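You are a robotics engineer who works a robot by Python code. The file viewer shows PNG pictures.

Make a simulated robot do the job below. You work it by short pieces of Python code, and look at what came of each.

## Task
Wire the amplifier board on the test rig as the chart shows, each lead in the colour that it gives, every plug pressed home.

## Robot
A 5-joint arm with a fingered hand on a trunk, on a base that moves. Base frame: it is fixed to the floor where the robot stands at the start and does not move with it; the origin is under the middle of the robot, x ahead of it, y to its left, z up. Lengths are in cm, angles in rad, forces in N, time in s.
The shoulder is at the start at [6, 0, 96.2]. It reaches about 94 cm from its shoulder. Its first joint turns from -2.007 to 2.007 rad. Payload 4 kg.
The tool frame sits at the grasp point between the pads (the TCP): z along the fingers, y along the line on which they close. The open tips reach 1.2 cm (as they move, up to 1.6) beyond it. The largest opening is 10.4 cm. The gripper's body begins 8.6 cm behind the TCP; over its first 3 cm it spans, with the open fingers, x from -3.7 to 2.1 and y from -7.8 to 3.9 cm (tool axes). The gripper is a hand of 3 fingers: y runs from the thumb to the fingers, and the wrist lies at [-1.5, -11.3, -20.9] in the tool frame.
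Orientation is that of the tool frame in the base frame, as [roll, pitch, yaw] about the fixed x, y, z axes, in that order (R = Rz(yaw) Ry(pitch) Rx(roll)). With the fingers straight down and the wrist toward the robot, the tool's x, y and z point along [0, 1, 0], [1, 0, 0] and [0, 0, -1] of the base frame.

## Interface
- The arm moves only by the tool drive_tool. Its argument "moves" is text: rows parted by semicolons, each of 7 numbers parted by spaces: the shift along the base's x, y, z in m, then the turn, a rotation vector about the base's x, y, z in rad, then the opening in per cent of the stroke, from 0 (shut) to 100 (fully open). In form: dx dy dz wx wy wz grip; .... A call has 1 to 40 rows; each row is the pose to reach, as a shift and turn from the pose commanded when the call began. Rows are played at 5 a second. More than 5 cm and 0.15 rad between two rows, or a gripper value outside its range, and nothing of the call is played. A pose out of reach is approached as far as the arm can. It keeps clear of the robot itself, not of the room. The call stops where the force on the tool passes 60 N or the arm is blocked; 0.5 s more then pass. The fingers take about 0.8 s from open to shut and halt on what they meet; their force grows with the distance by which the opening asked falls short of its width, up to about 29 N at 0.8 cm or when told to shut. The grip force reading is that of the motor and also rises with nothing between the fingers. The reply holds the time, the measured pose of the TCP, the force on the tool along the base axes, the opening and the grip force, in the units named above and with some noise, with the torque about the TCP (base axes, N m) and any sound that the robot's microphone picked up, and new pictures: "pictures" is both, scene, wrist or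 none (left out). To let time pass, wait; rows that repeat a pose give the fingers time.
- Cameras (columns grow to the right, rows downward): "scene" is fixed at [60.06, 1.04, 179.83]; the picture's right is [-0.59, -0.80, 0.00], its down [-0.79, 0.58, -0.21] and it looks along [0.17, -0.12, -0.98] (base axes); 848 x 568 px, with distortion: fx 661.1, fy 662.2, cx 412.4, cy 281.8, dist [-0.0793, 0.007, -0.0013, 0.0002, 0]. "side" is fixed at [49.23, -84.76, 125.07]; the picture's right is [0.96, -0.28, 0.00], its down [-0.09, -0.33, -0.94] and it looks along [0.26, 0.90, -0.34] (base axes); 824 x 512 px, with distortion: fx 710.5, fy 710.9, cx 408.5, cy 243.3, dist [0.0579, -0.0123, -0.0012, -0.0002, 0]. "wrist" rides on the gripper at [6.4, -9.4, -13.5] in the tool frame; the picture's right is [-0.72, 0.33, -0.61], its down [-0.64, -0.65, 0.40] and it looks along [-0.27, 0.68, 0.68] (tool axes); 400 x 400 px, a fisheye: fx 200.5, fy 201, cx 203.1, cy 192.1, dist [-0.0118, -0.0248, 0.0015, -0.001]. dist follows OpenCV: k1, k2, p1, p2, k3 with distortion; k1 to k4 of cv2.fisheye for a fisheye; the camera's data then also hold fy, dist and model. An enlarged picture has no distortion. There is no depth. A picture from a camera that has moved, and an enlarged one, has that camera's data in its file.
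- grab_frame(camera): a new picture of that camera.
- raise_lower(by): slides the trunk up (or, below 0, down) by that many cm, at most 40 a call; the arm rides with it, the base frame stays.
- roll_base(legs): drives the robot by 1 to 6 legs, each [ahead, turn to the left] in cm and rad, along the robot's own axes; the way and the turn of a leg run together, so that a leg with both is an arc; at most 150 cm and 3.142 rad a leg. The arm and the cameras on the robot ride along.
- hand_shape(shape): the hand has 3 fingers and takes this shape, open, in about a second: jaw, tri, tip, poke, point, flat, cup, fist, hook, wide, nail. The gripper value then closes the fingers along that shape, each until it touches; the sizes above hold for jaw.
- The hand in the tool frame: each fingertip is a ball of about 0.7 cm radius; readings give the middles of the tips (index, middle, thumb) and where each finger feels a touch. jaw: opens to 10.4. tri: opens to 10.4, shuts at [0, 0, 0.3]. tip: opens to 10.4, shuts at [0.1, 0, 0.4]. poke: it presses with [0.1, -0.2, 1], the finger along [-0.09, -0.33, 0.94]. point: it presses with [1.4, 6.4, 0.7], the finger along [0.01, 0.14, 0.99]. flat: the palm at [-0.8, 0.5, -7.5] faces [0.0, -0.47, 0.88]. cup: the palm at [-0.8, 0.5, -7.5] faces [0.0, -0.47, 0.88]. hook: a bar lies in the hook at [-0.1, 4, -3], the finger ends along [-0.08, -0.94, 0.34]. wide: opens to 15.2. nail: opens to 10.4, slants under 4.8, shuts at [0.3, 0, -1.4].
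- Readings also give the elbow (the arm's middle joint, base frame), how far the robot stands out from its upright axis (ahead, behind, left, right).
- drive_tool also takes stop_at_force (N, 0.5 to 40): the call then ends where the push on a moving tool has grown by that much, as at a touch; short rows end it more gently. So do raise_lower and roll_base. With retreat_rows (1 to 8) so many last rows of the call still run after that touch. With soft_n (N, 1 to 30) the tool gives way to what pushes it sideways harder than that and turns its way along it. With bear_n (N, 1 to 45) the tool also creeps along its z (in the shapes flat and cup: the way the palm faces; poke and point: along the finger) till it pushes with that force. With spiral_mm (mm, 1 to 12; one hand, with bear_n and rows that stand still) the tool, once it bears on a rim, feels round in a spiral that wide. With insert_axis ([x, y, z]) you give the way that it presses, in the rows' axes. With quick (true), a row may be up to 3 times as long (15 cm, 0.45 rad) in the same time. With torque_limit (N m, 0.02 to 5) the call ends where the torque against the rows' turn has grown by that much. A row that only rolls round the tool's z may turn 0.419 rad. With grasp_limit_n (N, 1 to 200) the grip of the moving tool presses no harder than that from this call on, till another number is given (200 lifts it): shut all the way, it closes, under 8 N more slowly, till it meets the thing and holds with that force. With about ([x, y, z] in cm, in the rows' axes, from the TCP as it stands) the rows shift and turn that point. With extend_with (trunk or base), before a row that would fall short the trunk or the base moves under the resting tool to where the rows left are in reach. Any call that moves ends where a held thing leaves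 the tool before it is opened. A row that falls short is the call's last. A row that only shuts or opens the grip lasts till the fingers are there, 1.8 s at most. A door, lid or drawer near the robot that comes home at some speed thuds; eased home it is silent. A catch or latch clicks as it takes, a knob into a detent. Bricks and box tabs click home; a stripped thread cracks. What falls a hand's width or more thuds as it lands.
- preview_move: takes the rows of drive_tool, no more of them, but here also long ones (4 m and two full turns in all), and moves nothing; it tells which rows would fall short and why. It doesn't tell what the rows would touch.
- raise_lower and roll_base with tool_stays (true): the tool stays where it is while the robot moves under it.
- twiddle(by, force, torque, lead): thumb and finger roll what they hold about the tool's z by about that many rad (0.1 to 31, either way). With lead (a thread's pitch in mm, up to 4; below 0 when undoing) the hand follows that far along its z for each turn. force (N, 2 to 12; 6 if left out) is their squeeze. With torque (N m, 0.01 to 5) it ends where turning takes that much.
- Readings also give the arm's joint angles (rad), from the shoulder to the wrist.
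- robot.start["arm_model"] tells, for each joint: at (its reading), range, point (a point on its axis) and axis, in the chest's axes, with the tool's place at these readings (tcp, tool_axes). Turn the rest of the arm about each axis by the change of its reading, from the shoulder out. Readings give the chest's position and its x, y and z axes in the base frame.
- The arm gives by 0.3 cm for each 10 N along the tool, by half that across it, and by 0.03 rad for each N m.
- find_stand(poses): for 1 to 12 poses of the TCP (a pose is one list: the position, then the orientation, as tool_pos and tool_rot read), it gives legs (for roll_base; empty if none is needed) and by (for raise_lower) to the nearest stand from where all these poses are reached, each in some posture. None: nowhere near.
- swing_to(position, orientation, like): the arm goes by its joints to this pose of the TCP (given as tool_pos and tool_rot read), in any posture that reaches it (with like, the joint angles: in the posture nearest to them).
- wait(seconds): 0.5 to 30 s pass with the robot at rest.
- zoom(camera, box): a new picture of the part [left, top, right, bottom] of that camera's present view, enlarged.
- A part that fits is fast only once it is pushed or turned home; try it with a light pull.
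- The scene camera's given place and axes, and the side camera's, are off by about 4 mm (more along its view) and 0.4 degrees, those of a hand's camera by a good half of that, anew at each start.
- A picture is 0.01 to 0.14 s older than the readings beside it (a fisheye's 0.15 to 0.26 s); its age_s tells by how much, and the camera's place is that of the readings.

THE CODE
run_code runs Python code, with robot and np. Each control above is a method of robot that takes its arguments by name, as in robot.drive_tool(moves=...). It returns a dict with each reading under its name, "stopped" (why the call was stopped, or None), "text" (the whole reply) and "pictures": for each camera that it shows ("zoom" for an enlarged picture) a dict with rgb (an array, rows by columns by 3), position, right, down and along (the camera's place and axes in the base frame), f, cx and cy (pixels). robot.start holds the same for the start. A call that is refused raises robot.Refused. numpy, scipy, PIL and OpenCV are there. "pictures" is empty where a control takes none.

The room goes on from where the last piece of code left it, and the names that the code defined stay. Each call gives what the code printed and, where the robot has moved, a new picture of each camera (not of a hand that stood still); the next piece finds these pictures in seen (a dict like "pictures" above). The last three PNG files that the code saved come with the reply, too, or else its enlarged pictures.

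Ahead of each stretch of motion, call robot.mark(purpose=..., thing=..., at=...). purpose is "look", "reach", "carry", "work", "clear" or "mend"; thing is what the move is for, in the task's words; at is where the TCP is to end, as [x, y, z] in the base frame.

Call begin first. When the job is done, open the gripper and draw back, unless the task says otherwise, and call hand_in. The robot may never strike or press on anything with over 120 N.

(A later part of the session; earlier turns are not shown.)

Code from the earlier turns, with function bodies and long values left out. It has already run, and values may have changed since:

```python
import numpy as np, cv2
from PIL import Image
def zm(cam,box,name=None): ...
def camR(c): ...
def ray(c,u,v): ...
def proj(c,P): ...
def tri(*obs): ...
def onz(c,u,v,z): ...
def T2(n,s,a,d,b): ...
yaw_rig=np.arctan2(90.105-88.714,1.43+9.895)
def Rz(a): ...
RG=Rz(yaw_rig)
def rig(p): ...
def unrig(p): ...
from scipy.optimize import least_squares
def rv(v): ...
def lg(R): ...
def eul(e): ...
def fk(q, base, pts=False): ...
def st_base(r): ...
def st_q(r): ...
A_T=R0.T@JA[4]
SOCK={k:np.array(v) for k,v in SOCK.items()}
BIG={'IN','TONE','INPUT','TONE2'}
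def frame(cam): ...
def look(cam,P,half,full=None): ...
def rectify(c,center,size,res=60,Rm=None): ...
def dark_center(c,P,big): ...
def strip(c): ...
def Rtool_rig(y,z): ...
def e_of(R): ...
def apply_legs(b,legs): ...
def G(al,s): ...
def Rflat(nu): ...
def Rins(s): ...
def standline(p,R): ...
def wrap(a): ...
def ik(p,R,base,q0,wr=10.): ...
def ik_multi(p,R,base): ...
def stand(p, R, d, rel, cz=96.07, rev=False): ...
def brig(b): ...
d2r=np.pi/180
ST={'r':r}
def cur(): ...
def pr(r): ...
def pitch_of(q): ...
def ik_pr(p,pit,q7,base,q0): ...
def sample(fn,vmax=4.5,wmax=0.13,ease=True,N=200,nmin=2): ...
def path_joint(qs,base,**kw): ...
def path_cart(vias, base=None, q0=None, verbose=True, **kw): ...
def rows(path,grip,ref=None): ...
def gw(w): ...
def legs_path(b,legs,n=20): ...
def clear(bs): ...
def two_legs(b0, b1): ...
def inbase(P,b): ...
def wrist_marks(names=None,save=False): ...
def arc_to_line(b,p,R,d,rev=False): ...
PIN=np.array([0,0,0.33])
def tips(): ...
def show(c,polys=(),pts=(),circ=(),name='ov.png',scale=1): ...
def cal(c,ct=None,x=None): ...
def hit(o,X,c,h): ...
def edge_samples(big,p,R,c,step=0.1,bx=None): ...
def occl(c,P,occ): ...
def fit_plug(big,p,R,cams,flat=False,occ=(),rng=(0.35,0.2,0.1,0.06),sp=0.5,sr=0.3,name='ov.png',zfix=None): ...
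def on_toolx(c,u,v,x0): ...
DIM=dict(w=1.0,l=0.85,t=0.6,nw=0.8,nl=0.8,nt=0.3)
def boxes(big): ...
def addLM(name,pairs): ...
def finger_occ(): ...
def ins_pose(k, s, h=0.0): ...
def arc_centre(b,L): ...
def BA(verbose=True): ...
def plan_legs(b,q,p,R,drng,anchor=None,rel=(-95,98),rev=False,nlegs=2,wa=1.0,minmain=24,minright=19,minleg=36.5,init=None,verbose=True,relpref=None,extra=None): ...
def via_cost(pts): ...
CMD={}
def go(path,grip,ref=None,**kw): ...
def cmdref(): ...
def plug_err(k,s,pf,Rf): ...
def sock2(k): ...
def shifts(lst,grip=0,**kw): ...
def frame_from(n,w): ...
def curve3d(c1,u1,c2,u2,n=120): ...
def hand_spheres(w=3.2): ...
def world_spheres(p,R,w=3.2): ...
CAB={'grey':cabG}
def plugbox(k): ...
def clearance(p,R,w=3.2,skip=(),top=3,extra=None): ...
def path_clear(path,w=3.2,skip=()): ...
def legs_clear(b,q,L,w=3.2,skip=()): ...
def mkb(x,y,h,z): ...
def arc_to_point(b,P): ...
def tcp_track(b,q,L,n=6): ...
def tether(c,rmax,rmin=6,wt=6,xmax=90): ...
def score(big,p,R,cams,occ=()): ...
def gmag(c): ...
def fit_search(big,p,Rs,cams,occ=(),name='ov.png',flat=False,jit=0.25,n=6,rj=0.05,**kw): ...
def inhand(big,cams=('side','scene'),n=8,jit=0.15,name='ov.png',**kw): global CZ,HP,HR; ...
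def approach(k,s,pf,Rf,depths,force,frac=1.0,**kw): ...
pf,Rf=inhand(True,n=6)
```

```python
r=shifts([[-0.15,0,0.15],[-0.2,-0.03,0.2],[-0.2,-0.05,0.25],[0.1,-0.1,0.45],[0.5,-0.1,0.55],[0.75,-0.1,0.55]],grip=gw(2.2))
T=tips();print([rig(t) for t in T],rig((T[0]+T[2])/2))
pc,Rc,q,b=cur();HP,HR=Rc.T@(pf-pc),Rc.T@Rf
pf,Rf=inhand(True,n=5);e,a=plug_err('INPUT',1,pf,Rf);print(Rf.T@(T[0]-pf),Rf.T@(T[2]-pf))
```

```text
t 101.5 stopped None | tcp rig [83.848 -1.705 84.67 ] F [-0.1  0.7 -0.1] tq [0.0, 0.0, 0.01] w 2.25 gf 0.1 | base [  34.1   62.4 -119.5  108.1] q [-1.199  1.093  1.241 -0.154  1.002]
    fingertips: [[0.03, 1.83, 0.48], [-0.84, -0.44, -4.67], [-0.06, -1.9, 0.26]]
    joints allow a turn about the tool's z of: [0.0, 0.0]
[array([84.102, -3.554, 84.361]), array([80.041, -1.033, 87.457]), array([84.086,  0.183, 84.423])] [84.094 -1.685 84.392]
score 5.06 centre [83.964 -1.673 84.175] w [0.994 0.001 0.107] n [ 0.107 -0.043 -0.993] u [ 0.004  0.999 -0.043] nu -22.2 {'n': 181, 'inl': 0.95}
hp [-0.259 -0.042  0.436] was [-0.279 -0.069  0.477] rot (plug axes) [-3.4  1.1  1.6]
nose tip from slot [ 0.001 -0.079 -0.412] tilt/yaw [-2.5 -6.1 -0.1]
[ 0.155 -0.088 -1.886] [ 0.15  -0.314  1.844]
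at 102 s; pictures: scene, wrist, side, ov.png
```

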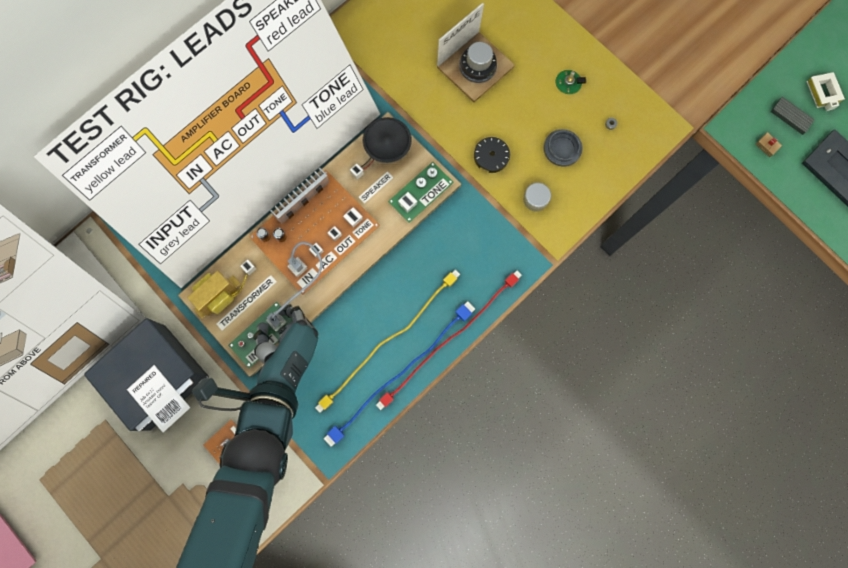

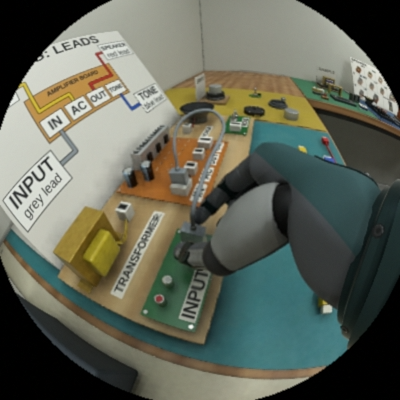

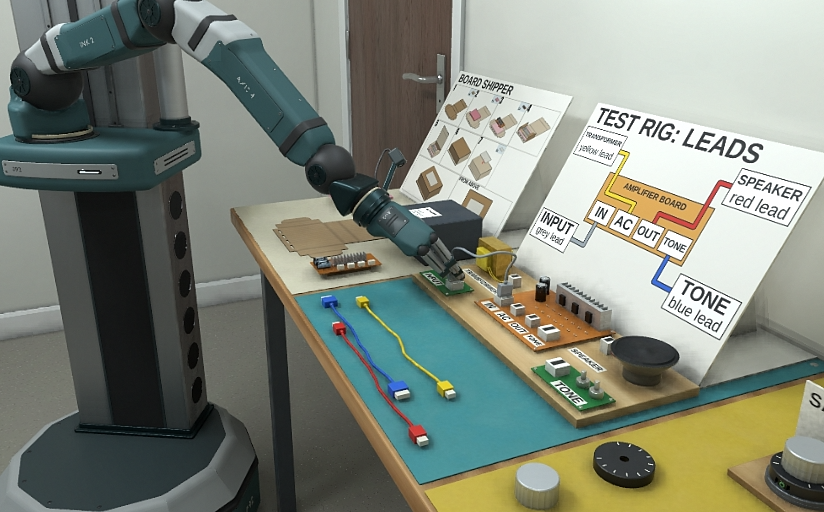

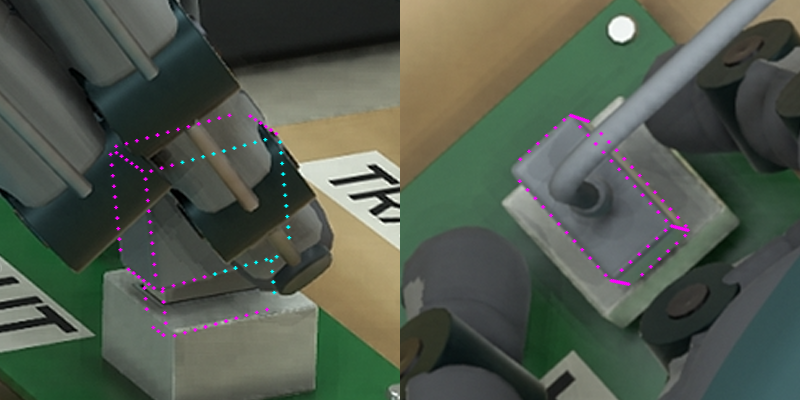

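```python
r=shifts([[0,0,0]]*3,grip=0)
robot.mark(purpose='work',thing='grey lead, plug into socket INPUT',at=[float(v) for v in cur()[0]+[0,0,-0.4]])
r=shifts([[min(0.2,0.1+0.3*z),0,-z] for z in (0.12,0.25,0.4,0.55,0.7,0.85,1.0,1.12)],stop_at_force=18)
pf,Rf=inhand(True,n=5);e,a=plug_err('INPUT',1,pf,Rf)
Image.fromarray(CZ['side']['rgb']).save('a.png')
```

```text
t 103.4 stopped None | tcp rig [83.894 -1.821 84.51 ] F [0.2 0.8 0.1] tq [0.02, 0.05, 0.01] w 0.71 gf 20.2 | base [  34.1   62.4 -119.5  108.1] q [-1.199  1.094  1.237 -0.152  1.002]
    mean force: [0.06, 0.37, 0.21]
    fingertips: [[0.12, 0.98, 0.46], [-0.84, -0.28, -5.6], [0.02, -1.05, 0.31]]
    touch: [[0.08, 0.64, 0.33], -, [0.06, -0.47, 0.36]]
    joints allow a turn about the tool's z of: [0.0, 0.0]
t 105.5 stopped None | tcp rig [84.407 -1.662 83.97 ] F [-1.6  1.5  7.3] tq [0.01, 0.02, -0.02] w 0.74 gf 20.2 | base [  34.    62.5 -119.5  108.2] q [-1.201  1.114  1.223 -0.162  1.002]
    fingertips: [[0.12, 0.98, 0.46], [-0.78, -0.12, -5.77], [0.11, -0.89, 0.31]]
    touch: [[0.12, 0.57, 0.33], -, [0.09, -0.48, 0.3]]
    joints allow a turn about the tool's z of: [0.0, 0.0]
    heard: snap
score 4.23 centre [84.598 -1.727 83.49 ] w [ 1.    -0.017 -0.022] n [-0.022 -0.006 -1.   ] u [ 0.017  1.    -0.006] nu -165.1 {'n': 90, 'inl': 0.87}
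hp [-0.193  0.048  0.481] was [-0.259 -0.042  0.436] rot (plug axes) [2.3 1.  7.5]
nose tip from slot [ 0.422 -0.071 -1.108] tilt/yaw [-0.4  1.3 -1. ]
at 106 s; pictures: scene, wrist, side, ov.png, a.png
```

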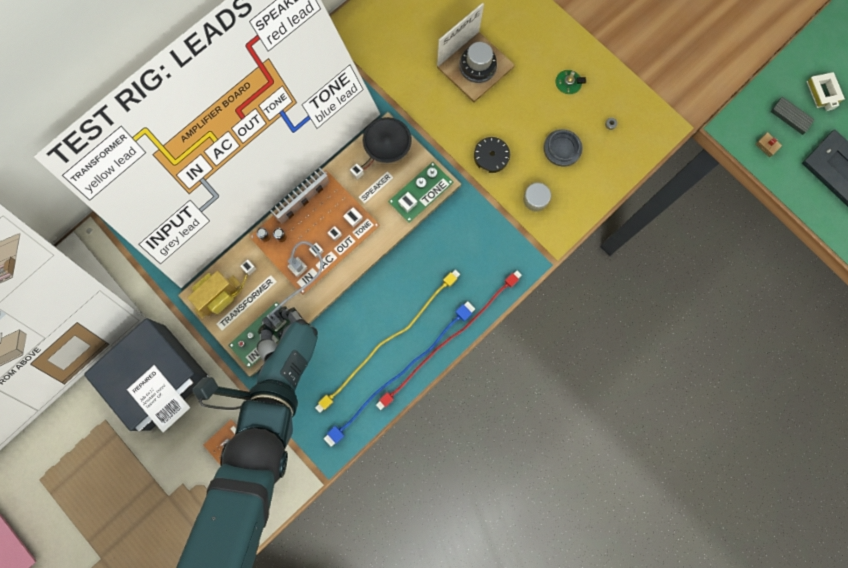

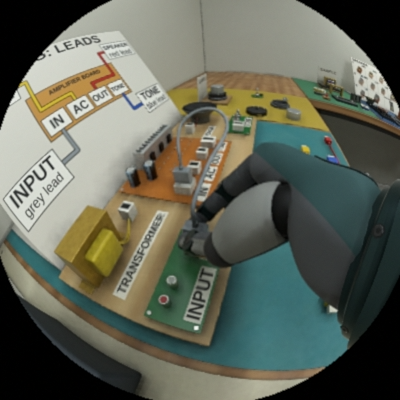

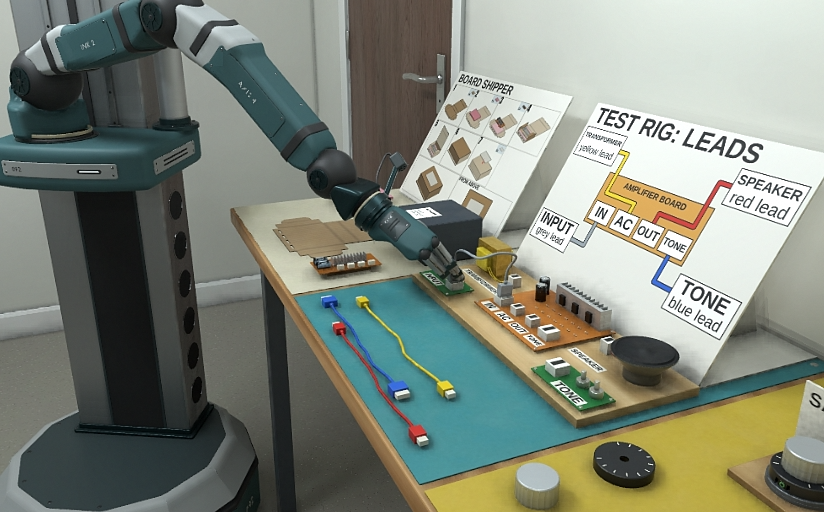

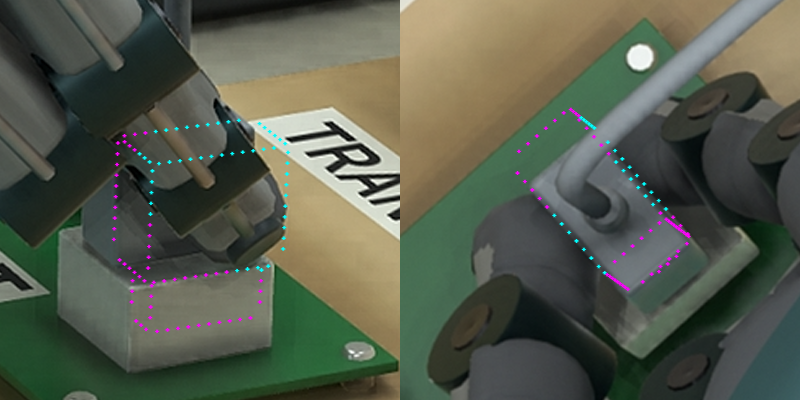

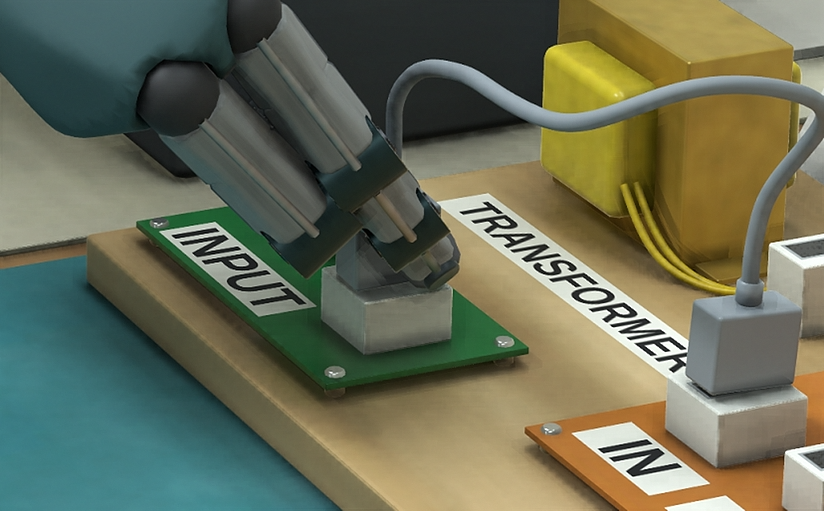

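```python
r=shifts([[-0.05,0.05,z] for z in (0.3,0.55,0.7,0.8,0.8,0.8,0.8)])
Image.fromarray(look('side',SOCK['INPUT']+[0,0,1],58)['rgb']).save('a.png')
pc,Rc,q,b=cur()
robot.mark(purpose='clear',thing='grey lead, plug in socket INPUT',at=[float(v) for v in pc-7*Rc[:,2]])
path=[(pc+[0,0,-0.1],Rc)]*3+path_cart([(pc-Rc[:,2]*7,pitch_of(q),q[4])],vmax=2)
r=go(path,[gw(2.4)]*3+[gw(3.0)]*6)
plugbox('INPUT')
cS2=look('scene',unrig([86,-8,86]),80);cD2=look('side',unrig([86,-8,86]),80)
Image.fromarray(cS2['rgb']).save('b.png');Image.fromarray(cD2['rgb']).save('c.png')
```

```text
t 107.6 stopped None | tcp rig [84.216 -1.74  84.14 ] F [-1.7  1.7  0. ] tq [0.02, 0.08, -0.04] w 0.7 gf 20.0 | base [  34.1   62.4 -119.5  108.2] q [-1.201  1.105  1.227 -0.148  1.004]
    mean force: [-0.27, 1.02, -0.06]
    fingertips: [[0.12, 0.98, 0.46], [-0.78, -0.12, -5.77], [-0.12, -0.87, 0.12]]
    touch: [[0.07, 0.59, 0.33], -, [-0.05, -0.53, 0.35]]
    joints allow a turn about the tool's z of: [0.0, 0.0]
t 109.9 stopped None | tcp rig [79.212 -1.306 89.54 ] F [-0.5  0.8 -0.9] tq [0.01, 0.0, 0.03] w 3.11 gf 0.1 | base [  34.    62.4 -119.5  108.2] q [-1.155  0.909  1.452 -0.187  1.   ]
    fingertips: [[0.01, 2.18, 0.34], [-0.89, -0.41, -4.83], [-0.05, -2.34, 0.29]]
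    joints allow a turn about the tool's z of: [0.0, 0.0]
at 110 s; pictures: scene, wrist, side, a.png, b.png, c.png
```

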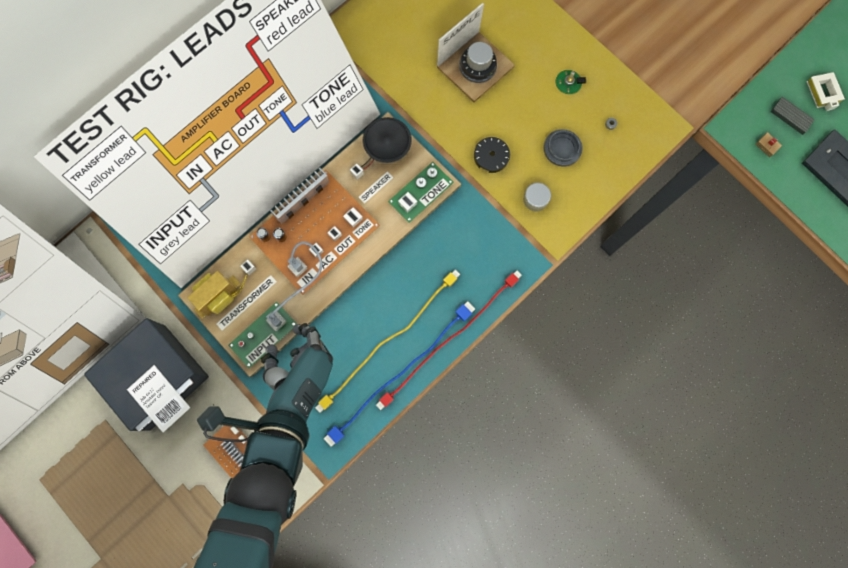

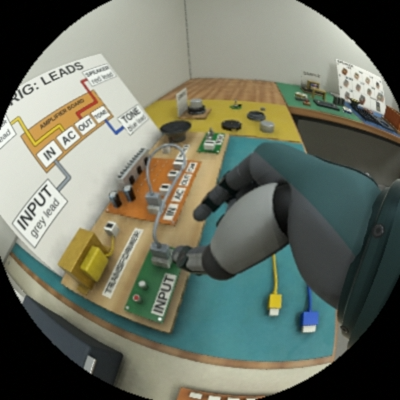

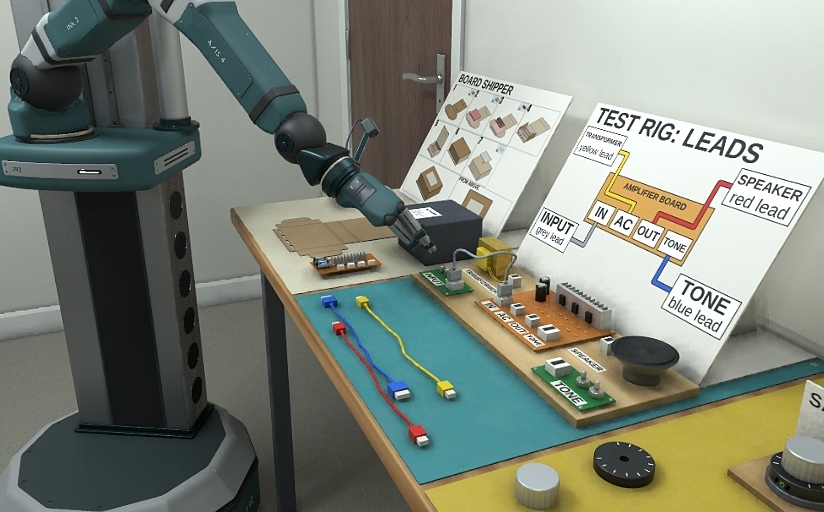

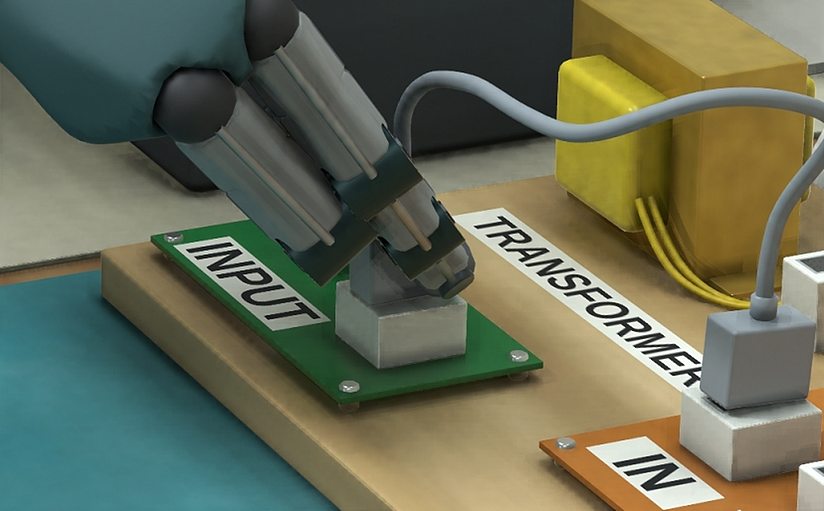

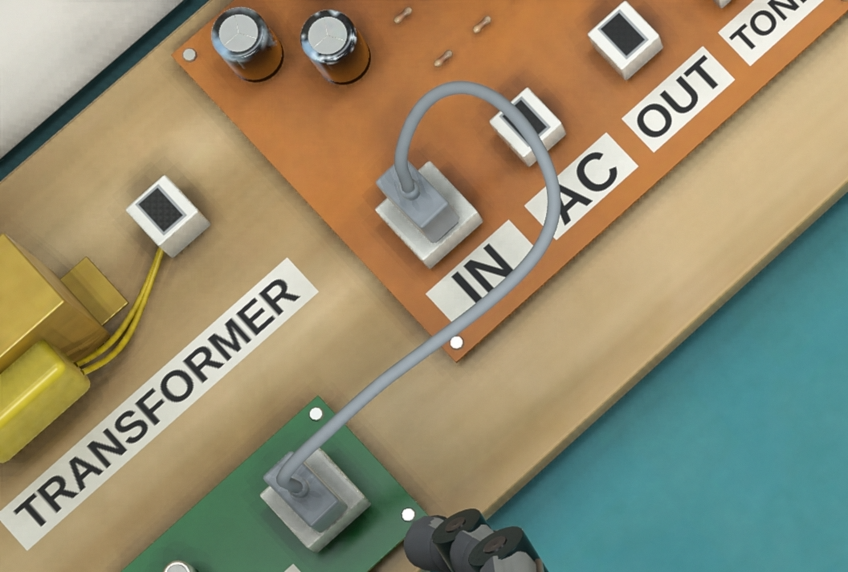

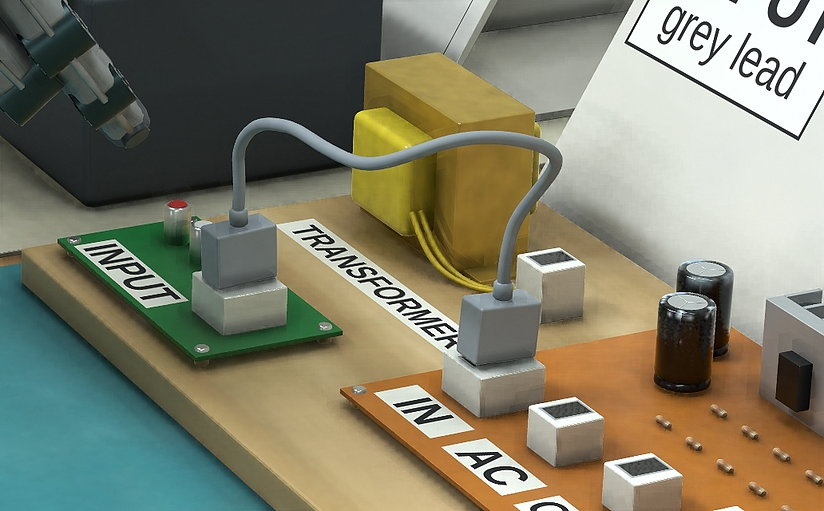

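```python
def seat(k,name=None):
    P=SOCK[k]+[0,0,DIM['l']];cs=[cal(look('side',P,58)),cal(look('scene',P,60))]
    global boxes
    bx=boxes;boxes=lambda big:bx(big)[:1]
    try: p,R=fit_search(k in BIG,P,[Rins(1)],cs,n=4,jit=0.06,rj=0.02,name=name,rng=(0.15,0.1,0.06))
    finally: boxes=bx
    print(k,end=' ');return plug_err(k,1,p,R)
seat('IN','a.png');seat('INPUT','b.png')
cabG=curve3d(cal(cS2),[(408,187),(402,160),(415,112),(460,88),(510,108),(545,160),(552,215),(520,275),(455,328),(380,383),(310,445),(285,475),(297,485)],cal(cD2),[(503,283),(510,235),(535,192),(556,160),(535,145),(490,137),(430,147),(372,163),(320,145),(275,124),(243,140),(238,180),(238,210)])
CAB['grey']=cabG;print((cabG@RG)[::4].round(1).tolist(),np.linalg.norm(np.diff(cabG,axis=0),axis=1).sum())
for k in ('AC','TRANS','OUT','SPK','TONE','TONE2'):
    for s_ in (1,-1):
        for al in (30,38,45):
            Rt=Rins(s_)@G(al*d2r,s_);pt=SOCK[k]+[0,0,.86]+Rins(s_)@[0,-0.1,0.3]-Rt@PIN
            print(k,s_,al,clearance(pt,Rt,1.0,skip=('s'+k,'pcb','wood','pcbT'),top=2))
```

```text
score 6.7 centre [88.284 -9.458 83.847] w [ 0.998  0.024 -0.055] n [-0.055  0.022 -0.998] u [-0.023  0.999  0.023] nu 158.4 {'n': 226, 'inl': 0.93}
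IN nose tip from slot [ 0.006  0.061 -0.749] tilt/yaw [1.3 3.2 1.3]
score 6.0 centre [84.107 -1.649 83.789] w [0.998 0.029 0.049] n [ 0.048  0.009 -0.999] u [-0.029  1.     0.008] nu 11.0 {'n': 226, 'inl': 0.91}
INPUT nose tip from slot [ 0.049  0.032 -0.807] tilt/yaw [ 0.5 -2.8  1.7]
[[88.2, -9.6, 85.3], [88.6, -9.8, 87.2], [88.6, -10.9, 88.8], [87.9, -12.2, 90.1], [86.3, -12.7, 90.9], [84.4, -12.3, 90.8], [83.3, -10.9, 90.1], [83.0, -9.2, 89.7], [83.3, -7.3, 89.4], [83.6, -5.4, 89.1], [83.8, -3.5, 88.5], [83.9, -2.1, 87.4], [84.0, -1.6, 85.6]] 23.547909823900543
AC 1 30 [(-0.4, 'cord grey', 28), (1.5, 'pIN', 23)]
AC 1 38 [(-0.5, 'cord grey', 29), (1.3, 'pIN', 23)]
AC 1 45 [(-0.8, 'cord grey', 29), (1.1, 'pIN', 23)]
AC -1 30 [(2.1, 'sOUT', 20), (2.3, 'sIN', 0)]
AC -1 38 [(2.0, 'sOUT', 14), (2.3, 'sIN', 0)]
AC -1 45 [(1.6, 'sOUT', 13), (2.3, 'sIN', 0)]
TRANS 1 30 [(1.0, 'trafo', 24), (1.5, 'coil', 24)]
TRANS 1 38 [(0.8, 'trafo', 24), (1.1, 'coil', 24)]
TRANS 1 45 [(0.2, 'blackbox', 50), (0.6, 'trafo', 24)]
TRANS -1 30 [(1.2, 'cord grey', 36), (1.5, 'cap1', 15)]
TRANS -1 38 [(0.1, 'cord grey', 36), (1.0, 'cap1', 15)]
TRANS -1 45 [(-0.5, 'cord grey', 29), (0.6, 'cap1', 15)]
OUT 1 30 [(-1.3, 'cord grey', 29), (2.0, 'sAC', 20)]
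OUT 1 38 [(-1.4, 'cord grey', 29), (2.0, 'sAC', 21)]
OUT 1 45 [(-0.9, 'cord grey', 29), (1.9, 'sAC', 21)]
OUT -1 30 [(1.8, 'sTONE', 20), (2.7, 'sAC', 20)]
OUT -1 38 [(1.7, 'sTONE', 21), (2.7, 'sAC', 0)]
OUT -1 45 [(1.6, 'sTONE', 14), (2.7, 'sAC', 0)]
SPK 1 30 [(0.9, 'cord grey', 50), (1.7, 'sink', 5)]
SPK 1 38 [(-1.0, 'cord grey', 50), (1.3, 'sink', 5)]
SPK 1 45 [(-1.0, 'cord grey', 50), (0.8, 'sink', 6)]
SPK -1 30 [(0.4, 'spk', 16), (3.0, 'table', 0)]
SPK -1 38 [(-0.0, 'spk', 16), (3.0, 'table', 0)]
SPK -1 45 [(-0.4, 'spk', 16), (3.0, 'table', 0)]
TONE 1 30 [(1.7, 'cord grey', 33), (2.0, 'sOUT', 20)]
TONE 1 38 [(0.2, 'cord grey', 33), (2.0, 'sOUT', 21)]
TONE 1 45 [(-1.0, 'cord grey', 33), (1.9, 'sOUT', 21)]
TONE -1 30 [(2.7, 'sOUT', 20), (3.0, 'sSPK', 16)]
TONE -1 38 [(2.5, 'sSPK', 16), (2.7, 'sOUT', 0)]
TONE -1 45 [(2.2, 'sSPK', 16), (2.6, 'spk', 18)]
TONE2 1 30 [(2.0, 'pots', 0), (2.5, 'spk', 4)]
TONE2 1 38 [(2.0, 'pots', 0), (2.5, 'spk', 4)]
TONE2 1 45 [(2.0, 'pots', 0), (2.6, 'spk', 4)]
TONE2 -1 30 [(1.2, 'pots', 3), (1.6, 'spk', 16)]
TONE2 -1 38 [(1.0, 'pots', 3), (1.4, 'spk', 16)]
TONE2 -1 45 [(0.9, 'pots', 3), (1.3, 'spk', 16)]
at 110 s; pictures: a.png, b.png
```

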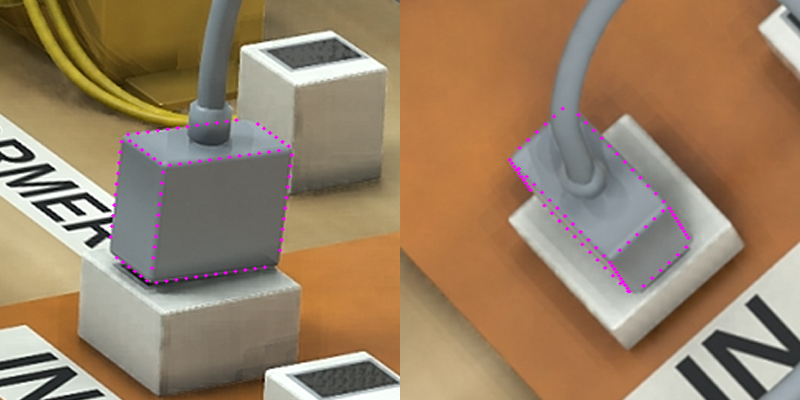

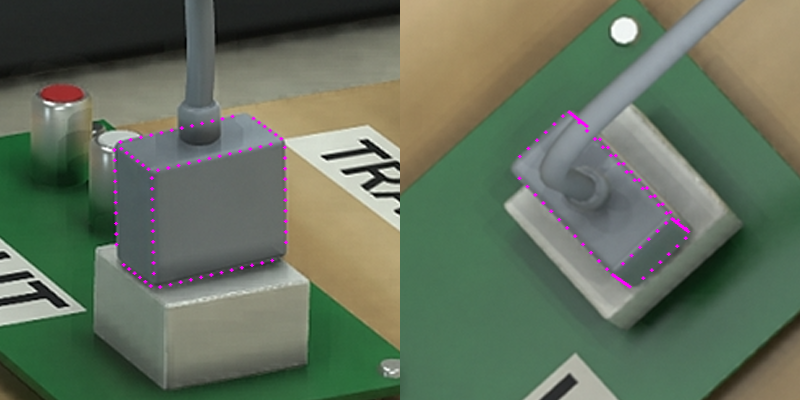

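```python
def flat_plug(big,P,nu,cams=('scene','side'),name='ov.png',occ=()):
    cs=[cal(look(c,P,{'scene':60,'side':58,'wrist':30}[c])) for c in cams]
    return fit_search(big,np.r_[P[:2],80.56],[Rflat(nu*d2r)],cs,flat=True,zfix=0.03,n=3,jit=0.15,name=name,occ=occ)
pY,RY=flat_plug(False,unrig([70.3,1.0,80.56]),90)
def grasp_pose(p,R,al,s=1,back=0.1,zpin=80.9):
    Rg=R@G(al,s);pin=p-back*R[:,1]
    if zpin is not None: pin[2]=zpin
    return pin-Rg@PIN,Rg
pg_,Rg=grasp_pose(pY,RY,38*d2r)
pc,Rc,q,b=cur()
tb=stand(pg_,Rg,50,94*d2r,cz=b[3]);print(brig(tb),clear(tb),ik_multi(pg_,Rg,tb)[0])
def legs_to_pose(b,tb,n=2,init=None):
    def f(x):
        L=x.reshape(-1,2)*[50,1];e=apply_legs(b,L)
        return np.r_[(e[:2]-tb[:2])*10,wrap(e[2]-tb[2])*300,np.sqrt(L[:,0]**2+(30*L[:,1])**2+1)**0.5,0.03*np.diff(L[:,0])]
    x0=np.tile(np.array(arc_to_point(b,tb)[0])/n/[50,1],n) if init is None else (np.array(init)/[50,1]).ravel()
    return (least_squares(f,x0).x.reshape(-1,2)*[50,1]).tolist()
L=legs_to_pose(b,tb);print(np.round(L,3),clear(legs_path(b,L)))
qg=ik_multi(pg_,Rg,tb)[0]
qt=ik_pr(unrig([72,-14,96]),pitch_of(qg)+0.1,qg[4],tb,qg);pt_=fk(qt,b)[0];print(qt,rig(pt_))
path=path_cart([(pc+unrig([-1,3,5]),None),(pt_,pitch_of(qt),qt[4])]);print(len(path),path_clear(path),legs_clear(b,qt,L),tcp_track(b,qt,L,4)[:,:2].round(0).tolist())
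```

```text
score 10.91 centre [70.31   0.969 80.555] w [1.    0.031 0.   ] n [-0.031  1.     0.   ] u [-0. -0.  1.] nu 91.8 {'n': 258, 'inl': 0.9}
[ 21.9 -50.  -46.  108.2] {'main': 40.0, 'right': 21.5, 'legR': 45.8, 'legL': 110.7} [-1.641  1.018  1.661 -0.595  1.132]
[[72.102  0.312]
 [48.962  0.972]] {'main': 27.9, 'right': 21.5, 'legR': 45.8, 'legL': 35.2}
[-1.46   0.47   2.071 -0.356  1.132] [82.746 24.547 96.   ]
9 ((4.3, 'cord grey', 0), 0) ((6.9, 'blackbox', 0), 0) [[83.0, 25.0], [77.0, 12.0], [73.0, -0.0], [69.0, -13.0], [67.0, -26.0], [69.0, -23.0], [71.0, -21.0], [72.0, -17.0], [72.0, -14.0]]
at 110 s; pictures: ov.png
```

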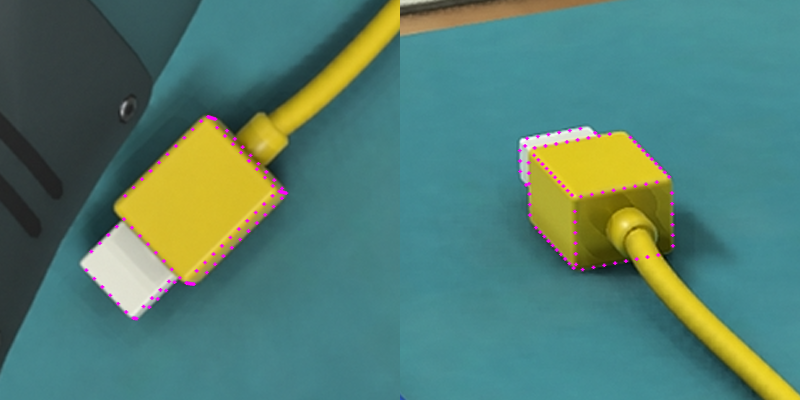

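```python
robot.mark(purpose='reach',thing='yellow lead, left plug',at=[float(v) for v in pg_])
qt2=qt.copy();qt2[0]=q[0]-0.1;pt_=fk(qt2,b)[0];print(rig(pt_))
path=path_cart([(pt_,pitch_of(qt2),qt2[4])]);print(len(path),path_clear(path),legs_clear(b,qt2,L),tcp_track(b,qt2,L,4)[:,:2].round(0).tolist())
r=go(path,gw(3.0))
r=pr(robot.roll_base(legs=L))
pc,Rc,q,b=cur();o=ik_multi(pg_,Rg,b);print(o[0],o[1],np.degrees(rig(o[2])))
path=path_cart([(pg_+unrig([0,-6,7]),None),(pg_+[0,0,2.5],Rg)],vmax=3.5);print(len(path),path_clear(path,3.0))
r=go(path,gw(2.9))
zS=look('scene',pY,60)
T=tips();print([rig(t) for t in T]);show(cal(zS),circ=[(t,0.72) for t in T],pts=T)
```

```text
[75.019 14.709 96.   ]
6 ((4.3, 'cord grey', 0), 0) ((11.2, 'blackbox', 0), 0) [[75.0, 15.0], [70.0, 2.0], [67.0, -11.0], [64.0, -24.0], [62.0, -38.0], [68.0, -36.0], [73.0, -33.0], [76.0, -29.0], [79.0, -24.0]]
t 112.4 stopped None | tcp rig [75.254 14.625 95.82 ] F [-0.2  1.  -0.5] tq [-0.04, -0.01, 0.02] w 3.11 gf 0.1 | base [  34.    62.4 -119.5  108.2] q [-1.257  0.473  2.066 -0.354  1.134]
    fingertips: [[0.01, 2.18, 0.34], [-0.89, -0.41, -4.83], [-0.05, -2.34, 0.29]]
    joints allow a turn about the tool's z of: [0.0, 0.0]
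t 119.3 stopped None | tcp rig [ 78.753 -22.347  95.78 ] F [-0.4  0.3  0.3] tq [0.0, -0.02, -0.05] w 3.11 gf 0.1 | base [ 21.5 -48.7 -45.6 108.1] q [-1.257  0.473  2.066 -0.354  1.134]
    fingertips: [[0.01, 2.18, 0.34], [-0.89, -0.41, -4.83], [-0.05, -2.34, 0.29]]
[-1.618  1.001  1.696 -0.613  1.123] 0.0007545533347929146 [-0.291 -0.312 -0.752]
via [70.321  0.609 83.603] q [-1.618  0.939  1.725 -0.58   1.123] err 0.0 [-0.3 -0.3 -0.8]
11 ((2.5, 'table', 20), 10)
t 122.4 stopped None | tcp rig [70.432  0.467 83.75 ] F [0.2 0.2 0.2] tq [0.02, 0.03, 0.0] w 3.09 gf 0.1 | base [ 21.5 -48.7 -45.6 108.1] q [-1.616  0.935  1.728 -0.578  1.124]
    fingertips: [[-0.02, 2.09, 0.39], [-0.9, -0.43, -4.75], [-0.05, -2.34, 0.29]]
    joints allow a turn about the tool's z of: [0.0, 0.0]
[array([72.518,  0.793, 83.499]), array([70.062, -3.826, 85.984]), array([68.09 ,  0.628, 83.525])]
at 122 s; pictures: scene, wrist, side, ov.png
```

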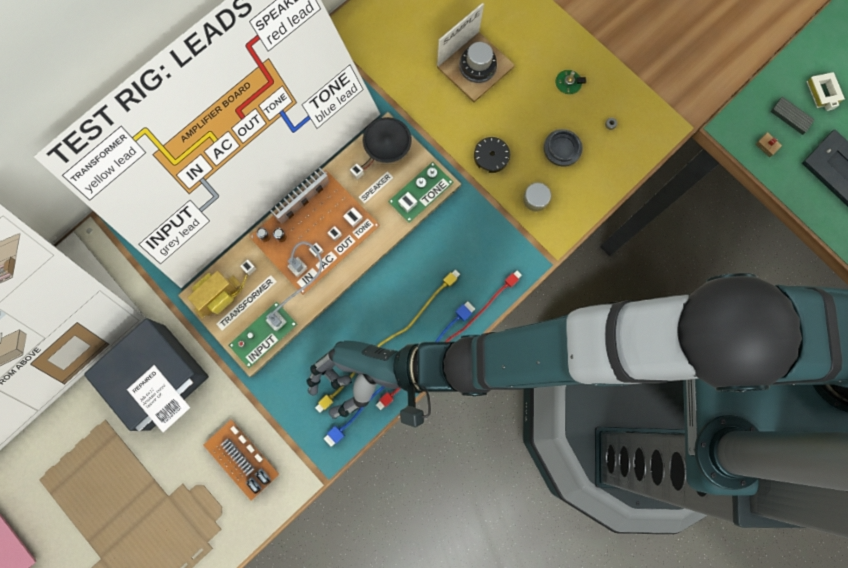

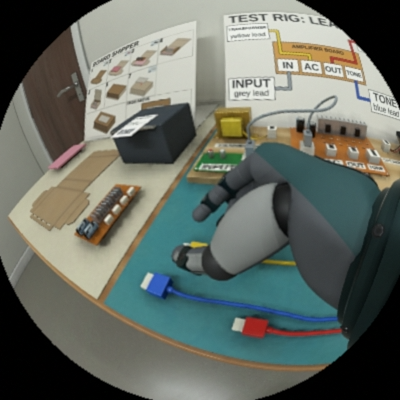

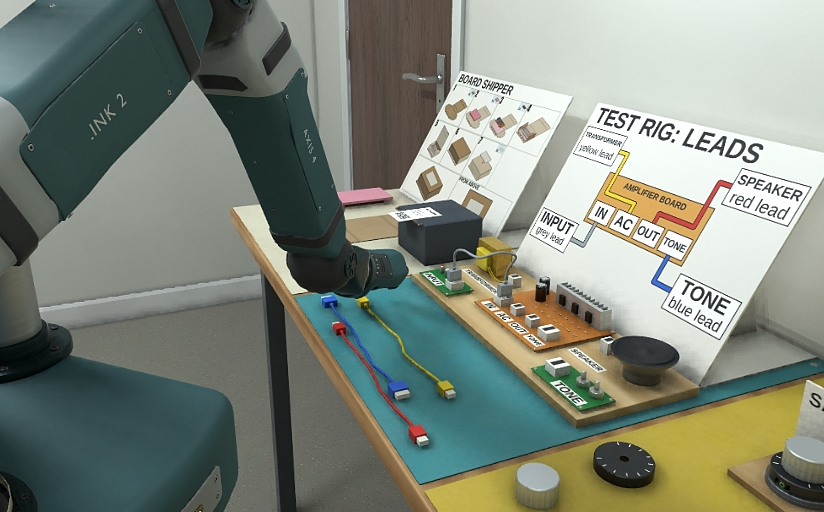

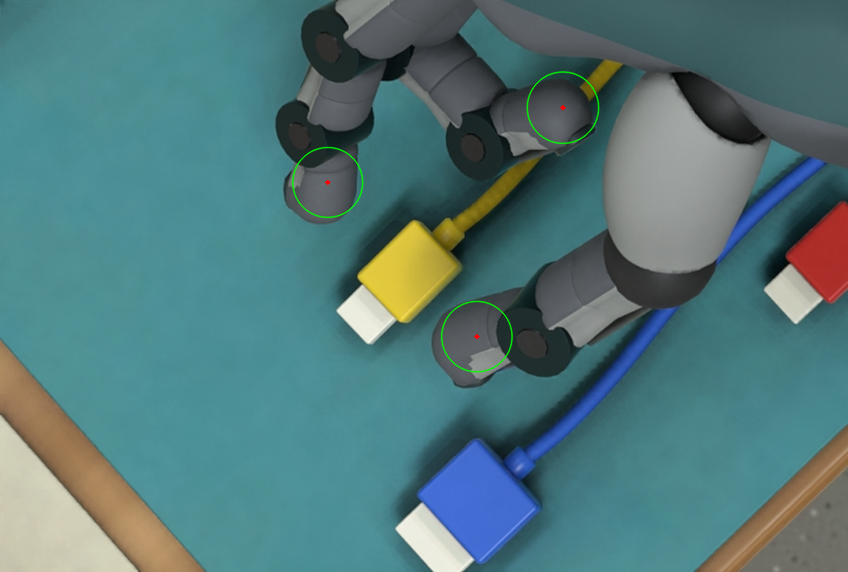

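```python
def touch_down(pin_xy,w,force=2.0):
    T=tips();mid=(T[0]+T[2])/2;d=rig(np.r_[pin_xy[:2]-mid[:2],0]);h=min(T[0][2]-0.87,T[2][2]-0.98)-80.0
    zs=[z for z in (h*0.25,h*0.55,h-0.7) if z<h-0.6]+[h-0.45,h-0.28,h-0.15,h-0.04,h+0.06,h+0.16,h+0.26,h+0.36]
    return shifts([[d[0],d[1],-z] for z in zs],grip=gw(w),stop_at_force=force)
r=touch_down(pY-0.22*RY[:,1],2.9)
T=tips();print(RY.T@(T[0]-pY),RY.T@(T[2]-pY))
```

```text
t 125.2 stopped stopped in row 11: the force on the tool changed by as much as was asked; the commanded pose now lies on the row's line, as far along as the tool got | tcp rig [70.345  0.579 81.07 ] F [ 0.3 -0.4  2.9] tq [0.01, 0.06, 0.02] w 2.81 gf 0.1 | base [ 21.5 -48.7 -45.6 108.1] q [-1.616  1.     1.696 -0.609  1.126]
    fingertips: [[0.13, 2.08, 0.33], [-0.9, -0.43, -4.75], [0.14, -2.2, 0.27]]
    touch: [-, -, [-0.5, -2.42, 1.16]]
    joints allow a turn about the tool's z of: [0.0, 0.0]
    stopped in row 11: the force on the tool changed by as much as was asked; the commanded pose now lies on the row's line, as far along as the tool got
[ 2.108 -0.084  0.418] [-2.172 -0.059  0.451]
at 125 s; pictures: scene, wrist, side
```

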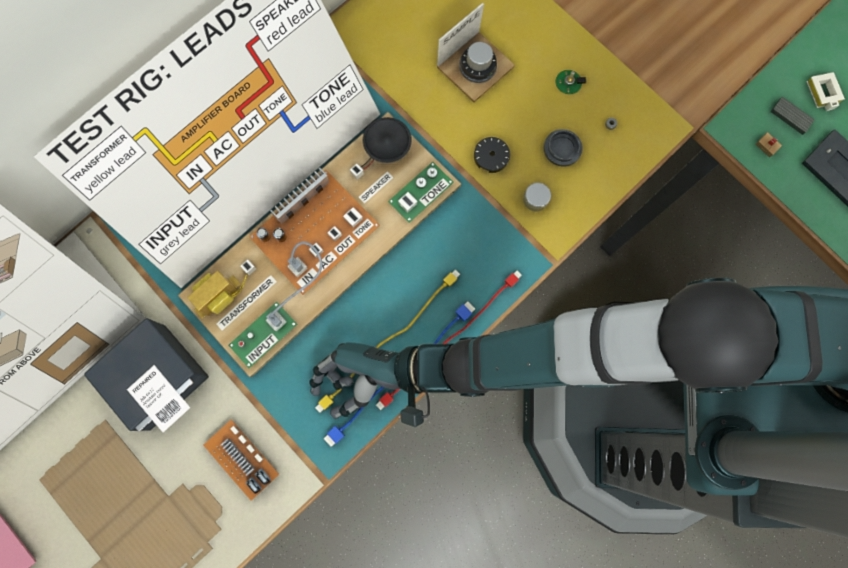

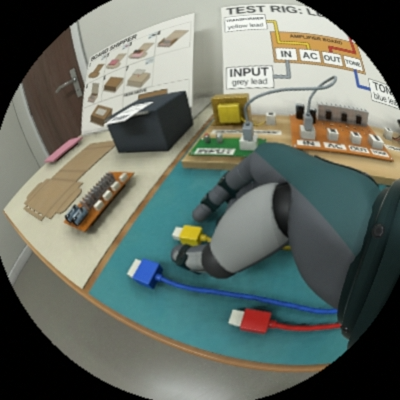

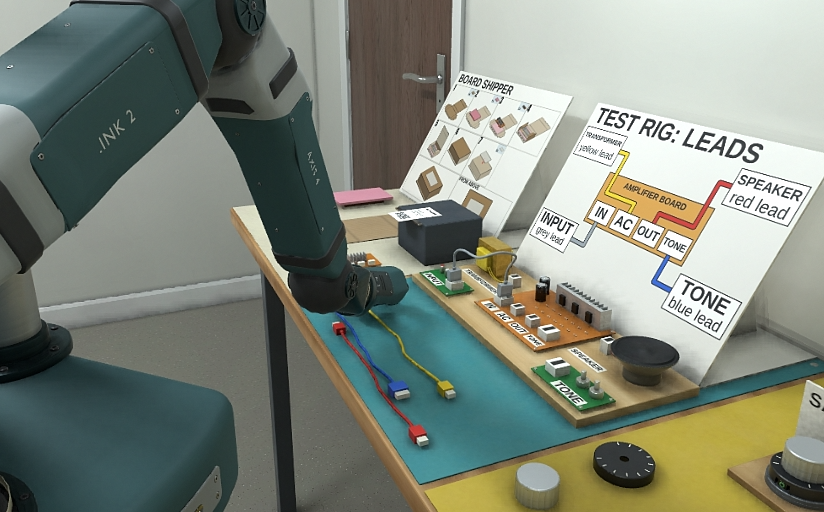

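```python
r=shifts([[0,0,0]]*4,grip=0,grasp_limit_n=10)
pc,Rc,q,b=cur();HP,HR=Rc.T@(pY-pc),Rc.T@RY
zS=look('scene',pY,60);zW=look('wrist',pY,38)
pf,Rf=fit_search(False,pY,[RY],[cal(zS)],flat=True,zfix=0.001,n=3,jit=0.1,occ=finger_occ(),name=None);HP,HR=Rc.T@(pf-pc),Rc.T@Rf;print(HP)
pw,Rw=fit_search(False,pf,[Rf],[cal(zW)],n=3,jit=0.15,occ=finger_occ(),sp=0.2,sr=0.05,name='a.png');WREF=(Rc.T@(pw-pc),Rc.T@Rw);print(WREF[0],np.degrees(lg(HR.T@WREF[1])))
pi_,Ri=ins_pose('AC',1,0);print('az',np.degrees(standline(pi_,Ri)[1]-yaw_rig))
H=unrig([73.5,-5,87.5])
path=path_cart([(pc+[0,0,1.3],pitch_of(q),q[4]),(H,pitch_of(q)+0.25,0.0)],vmax=2.0,wmax=0.11);qH=ST['qend'];print(len(path),qH,path_clear(path[4:],1.0))
L,e=plan_legs(b,qH,pi_,Ri,(55,66.5),anchor=unrig([73.5,-6,0]),wa=2.0,nlegs=2,rel=(-95,97),minleg=35.3,init=[[-50,-0.75],[-55,-0.75]]);print(legs_clear(b,qH,L,1.0))
Image.fromarray(zS['rgb']).save('b.png')
```

```text
t 126.9 stopped None | tcp rig [70.411  0.46  81.14 ] F [-0.5 -0.   0. ] tq [0.0, 0.0, 0.02] w 1.29 gf 4.1 | base [ 21.5 -48.7 -45.6 108.1] q [-1.616  1.002  1.696 -0.609  1.124]
    mean force: [-0.21, -0.1, 1.37]
    fingertips: [[0.25, 1.26, 0.42], [-0.9, -0.25, -5.3], [0.12, -1.28, 0.3]]
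    touch: [[0.12, 0.69, 0.38], -, [0.0, -0.71, 0.29]]
    joints allow a turn about the tool's z of: [0.0, 0.0]
score 5.76 centre [70.525  0.944 80.555] w [0.998 0.069 0.   ] n [-0.069  0.998  0.   ] u [ 0. -0.  1.] nu 94.0 {'n': 91, 'inl': 0.82}
[-0.159  0.119  0.741]
score 5.36 centre [70.412  0.7   80.844] w [1.    0.028 0.008] n [-0.028  1.     0.014] u [-0.008 -0.014  1.   ] nu 91.6 {'n': 66, 'inl': 0.97}
[-0.083  0.004  0.372] [ 0.773 -0.479 -2.345]
az -37.88125938612368
14 [-1.561  0.771  1.621 -0.053  0.   ] ((3.9, 'table', 20), 0)
legs [[-27.025, -0.523], [-75.524, -1.037]] cost 104.5 end [  27.4   44.2 -135.   108.1] lat 0.0 d 66.6 rel 97 {'main': 34.5, 'right': 22.8, 'legR': 47.0, 'legL': 40.5}
  tcp [[74.0, -5.0], [74.0, -7.0], [75.0, -9.0], [75.0, -11.0], [75.0, -14.0], [74.0, -12.0], [73.0, -11.0], [72.0, -9.0], [72.0, -7.0]]
((4.1, 'cord grey', 16), 5)
at 127 s; pictures: scene, wrist, side, a.png, b.png
```

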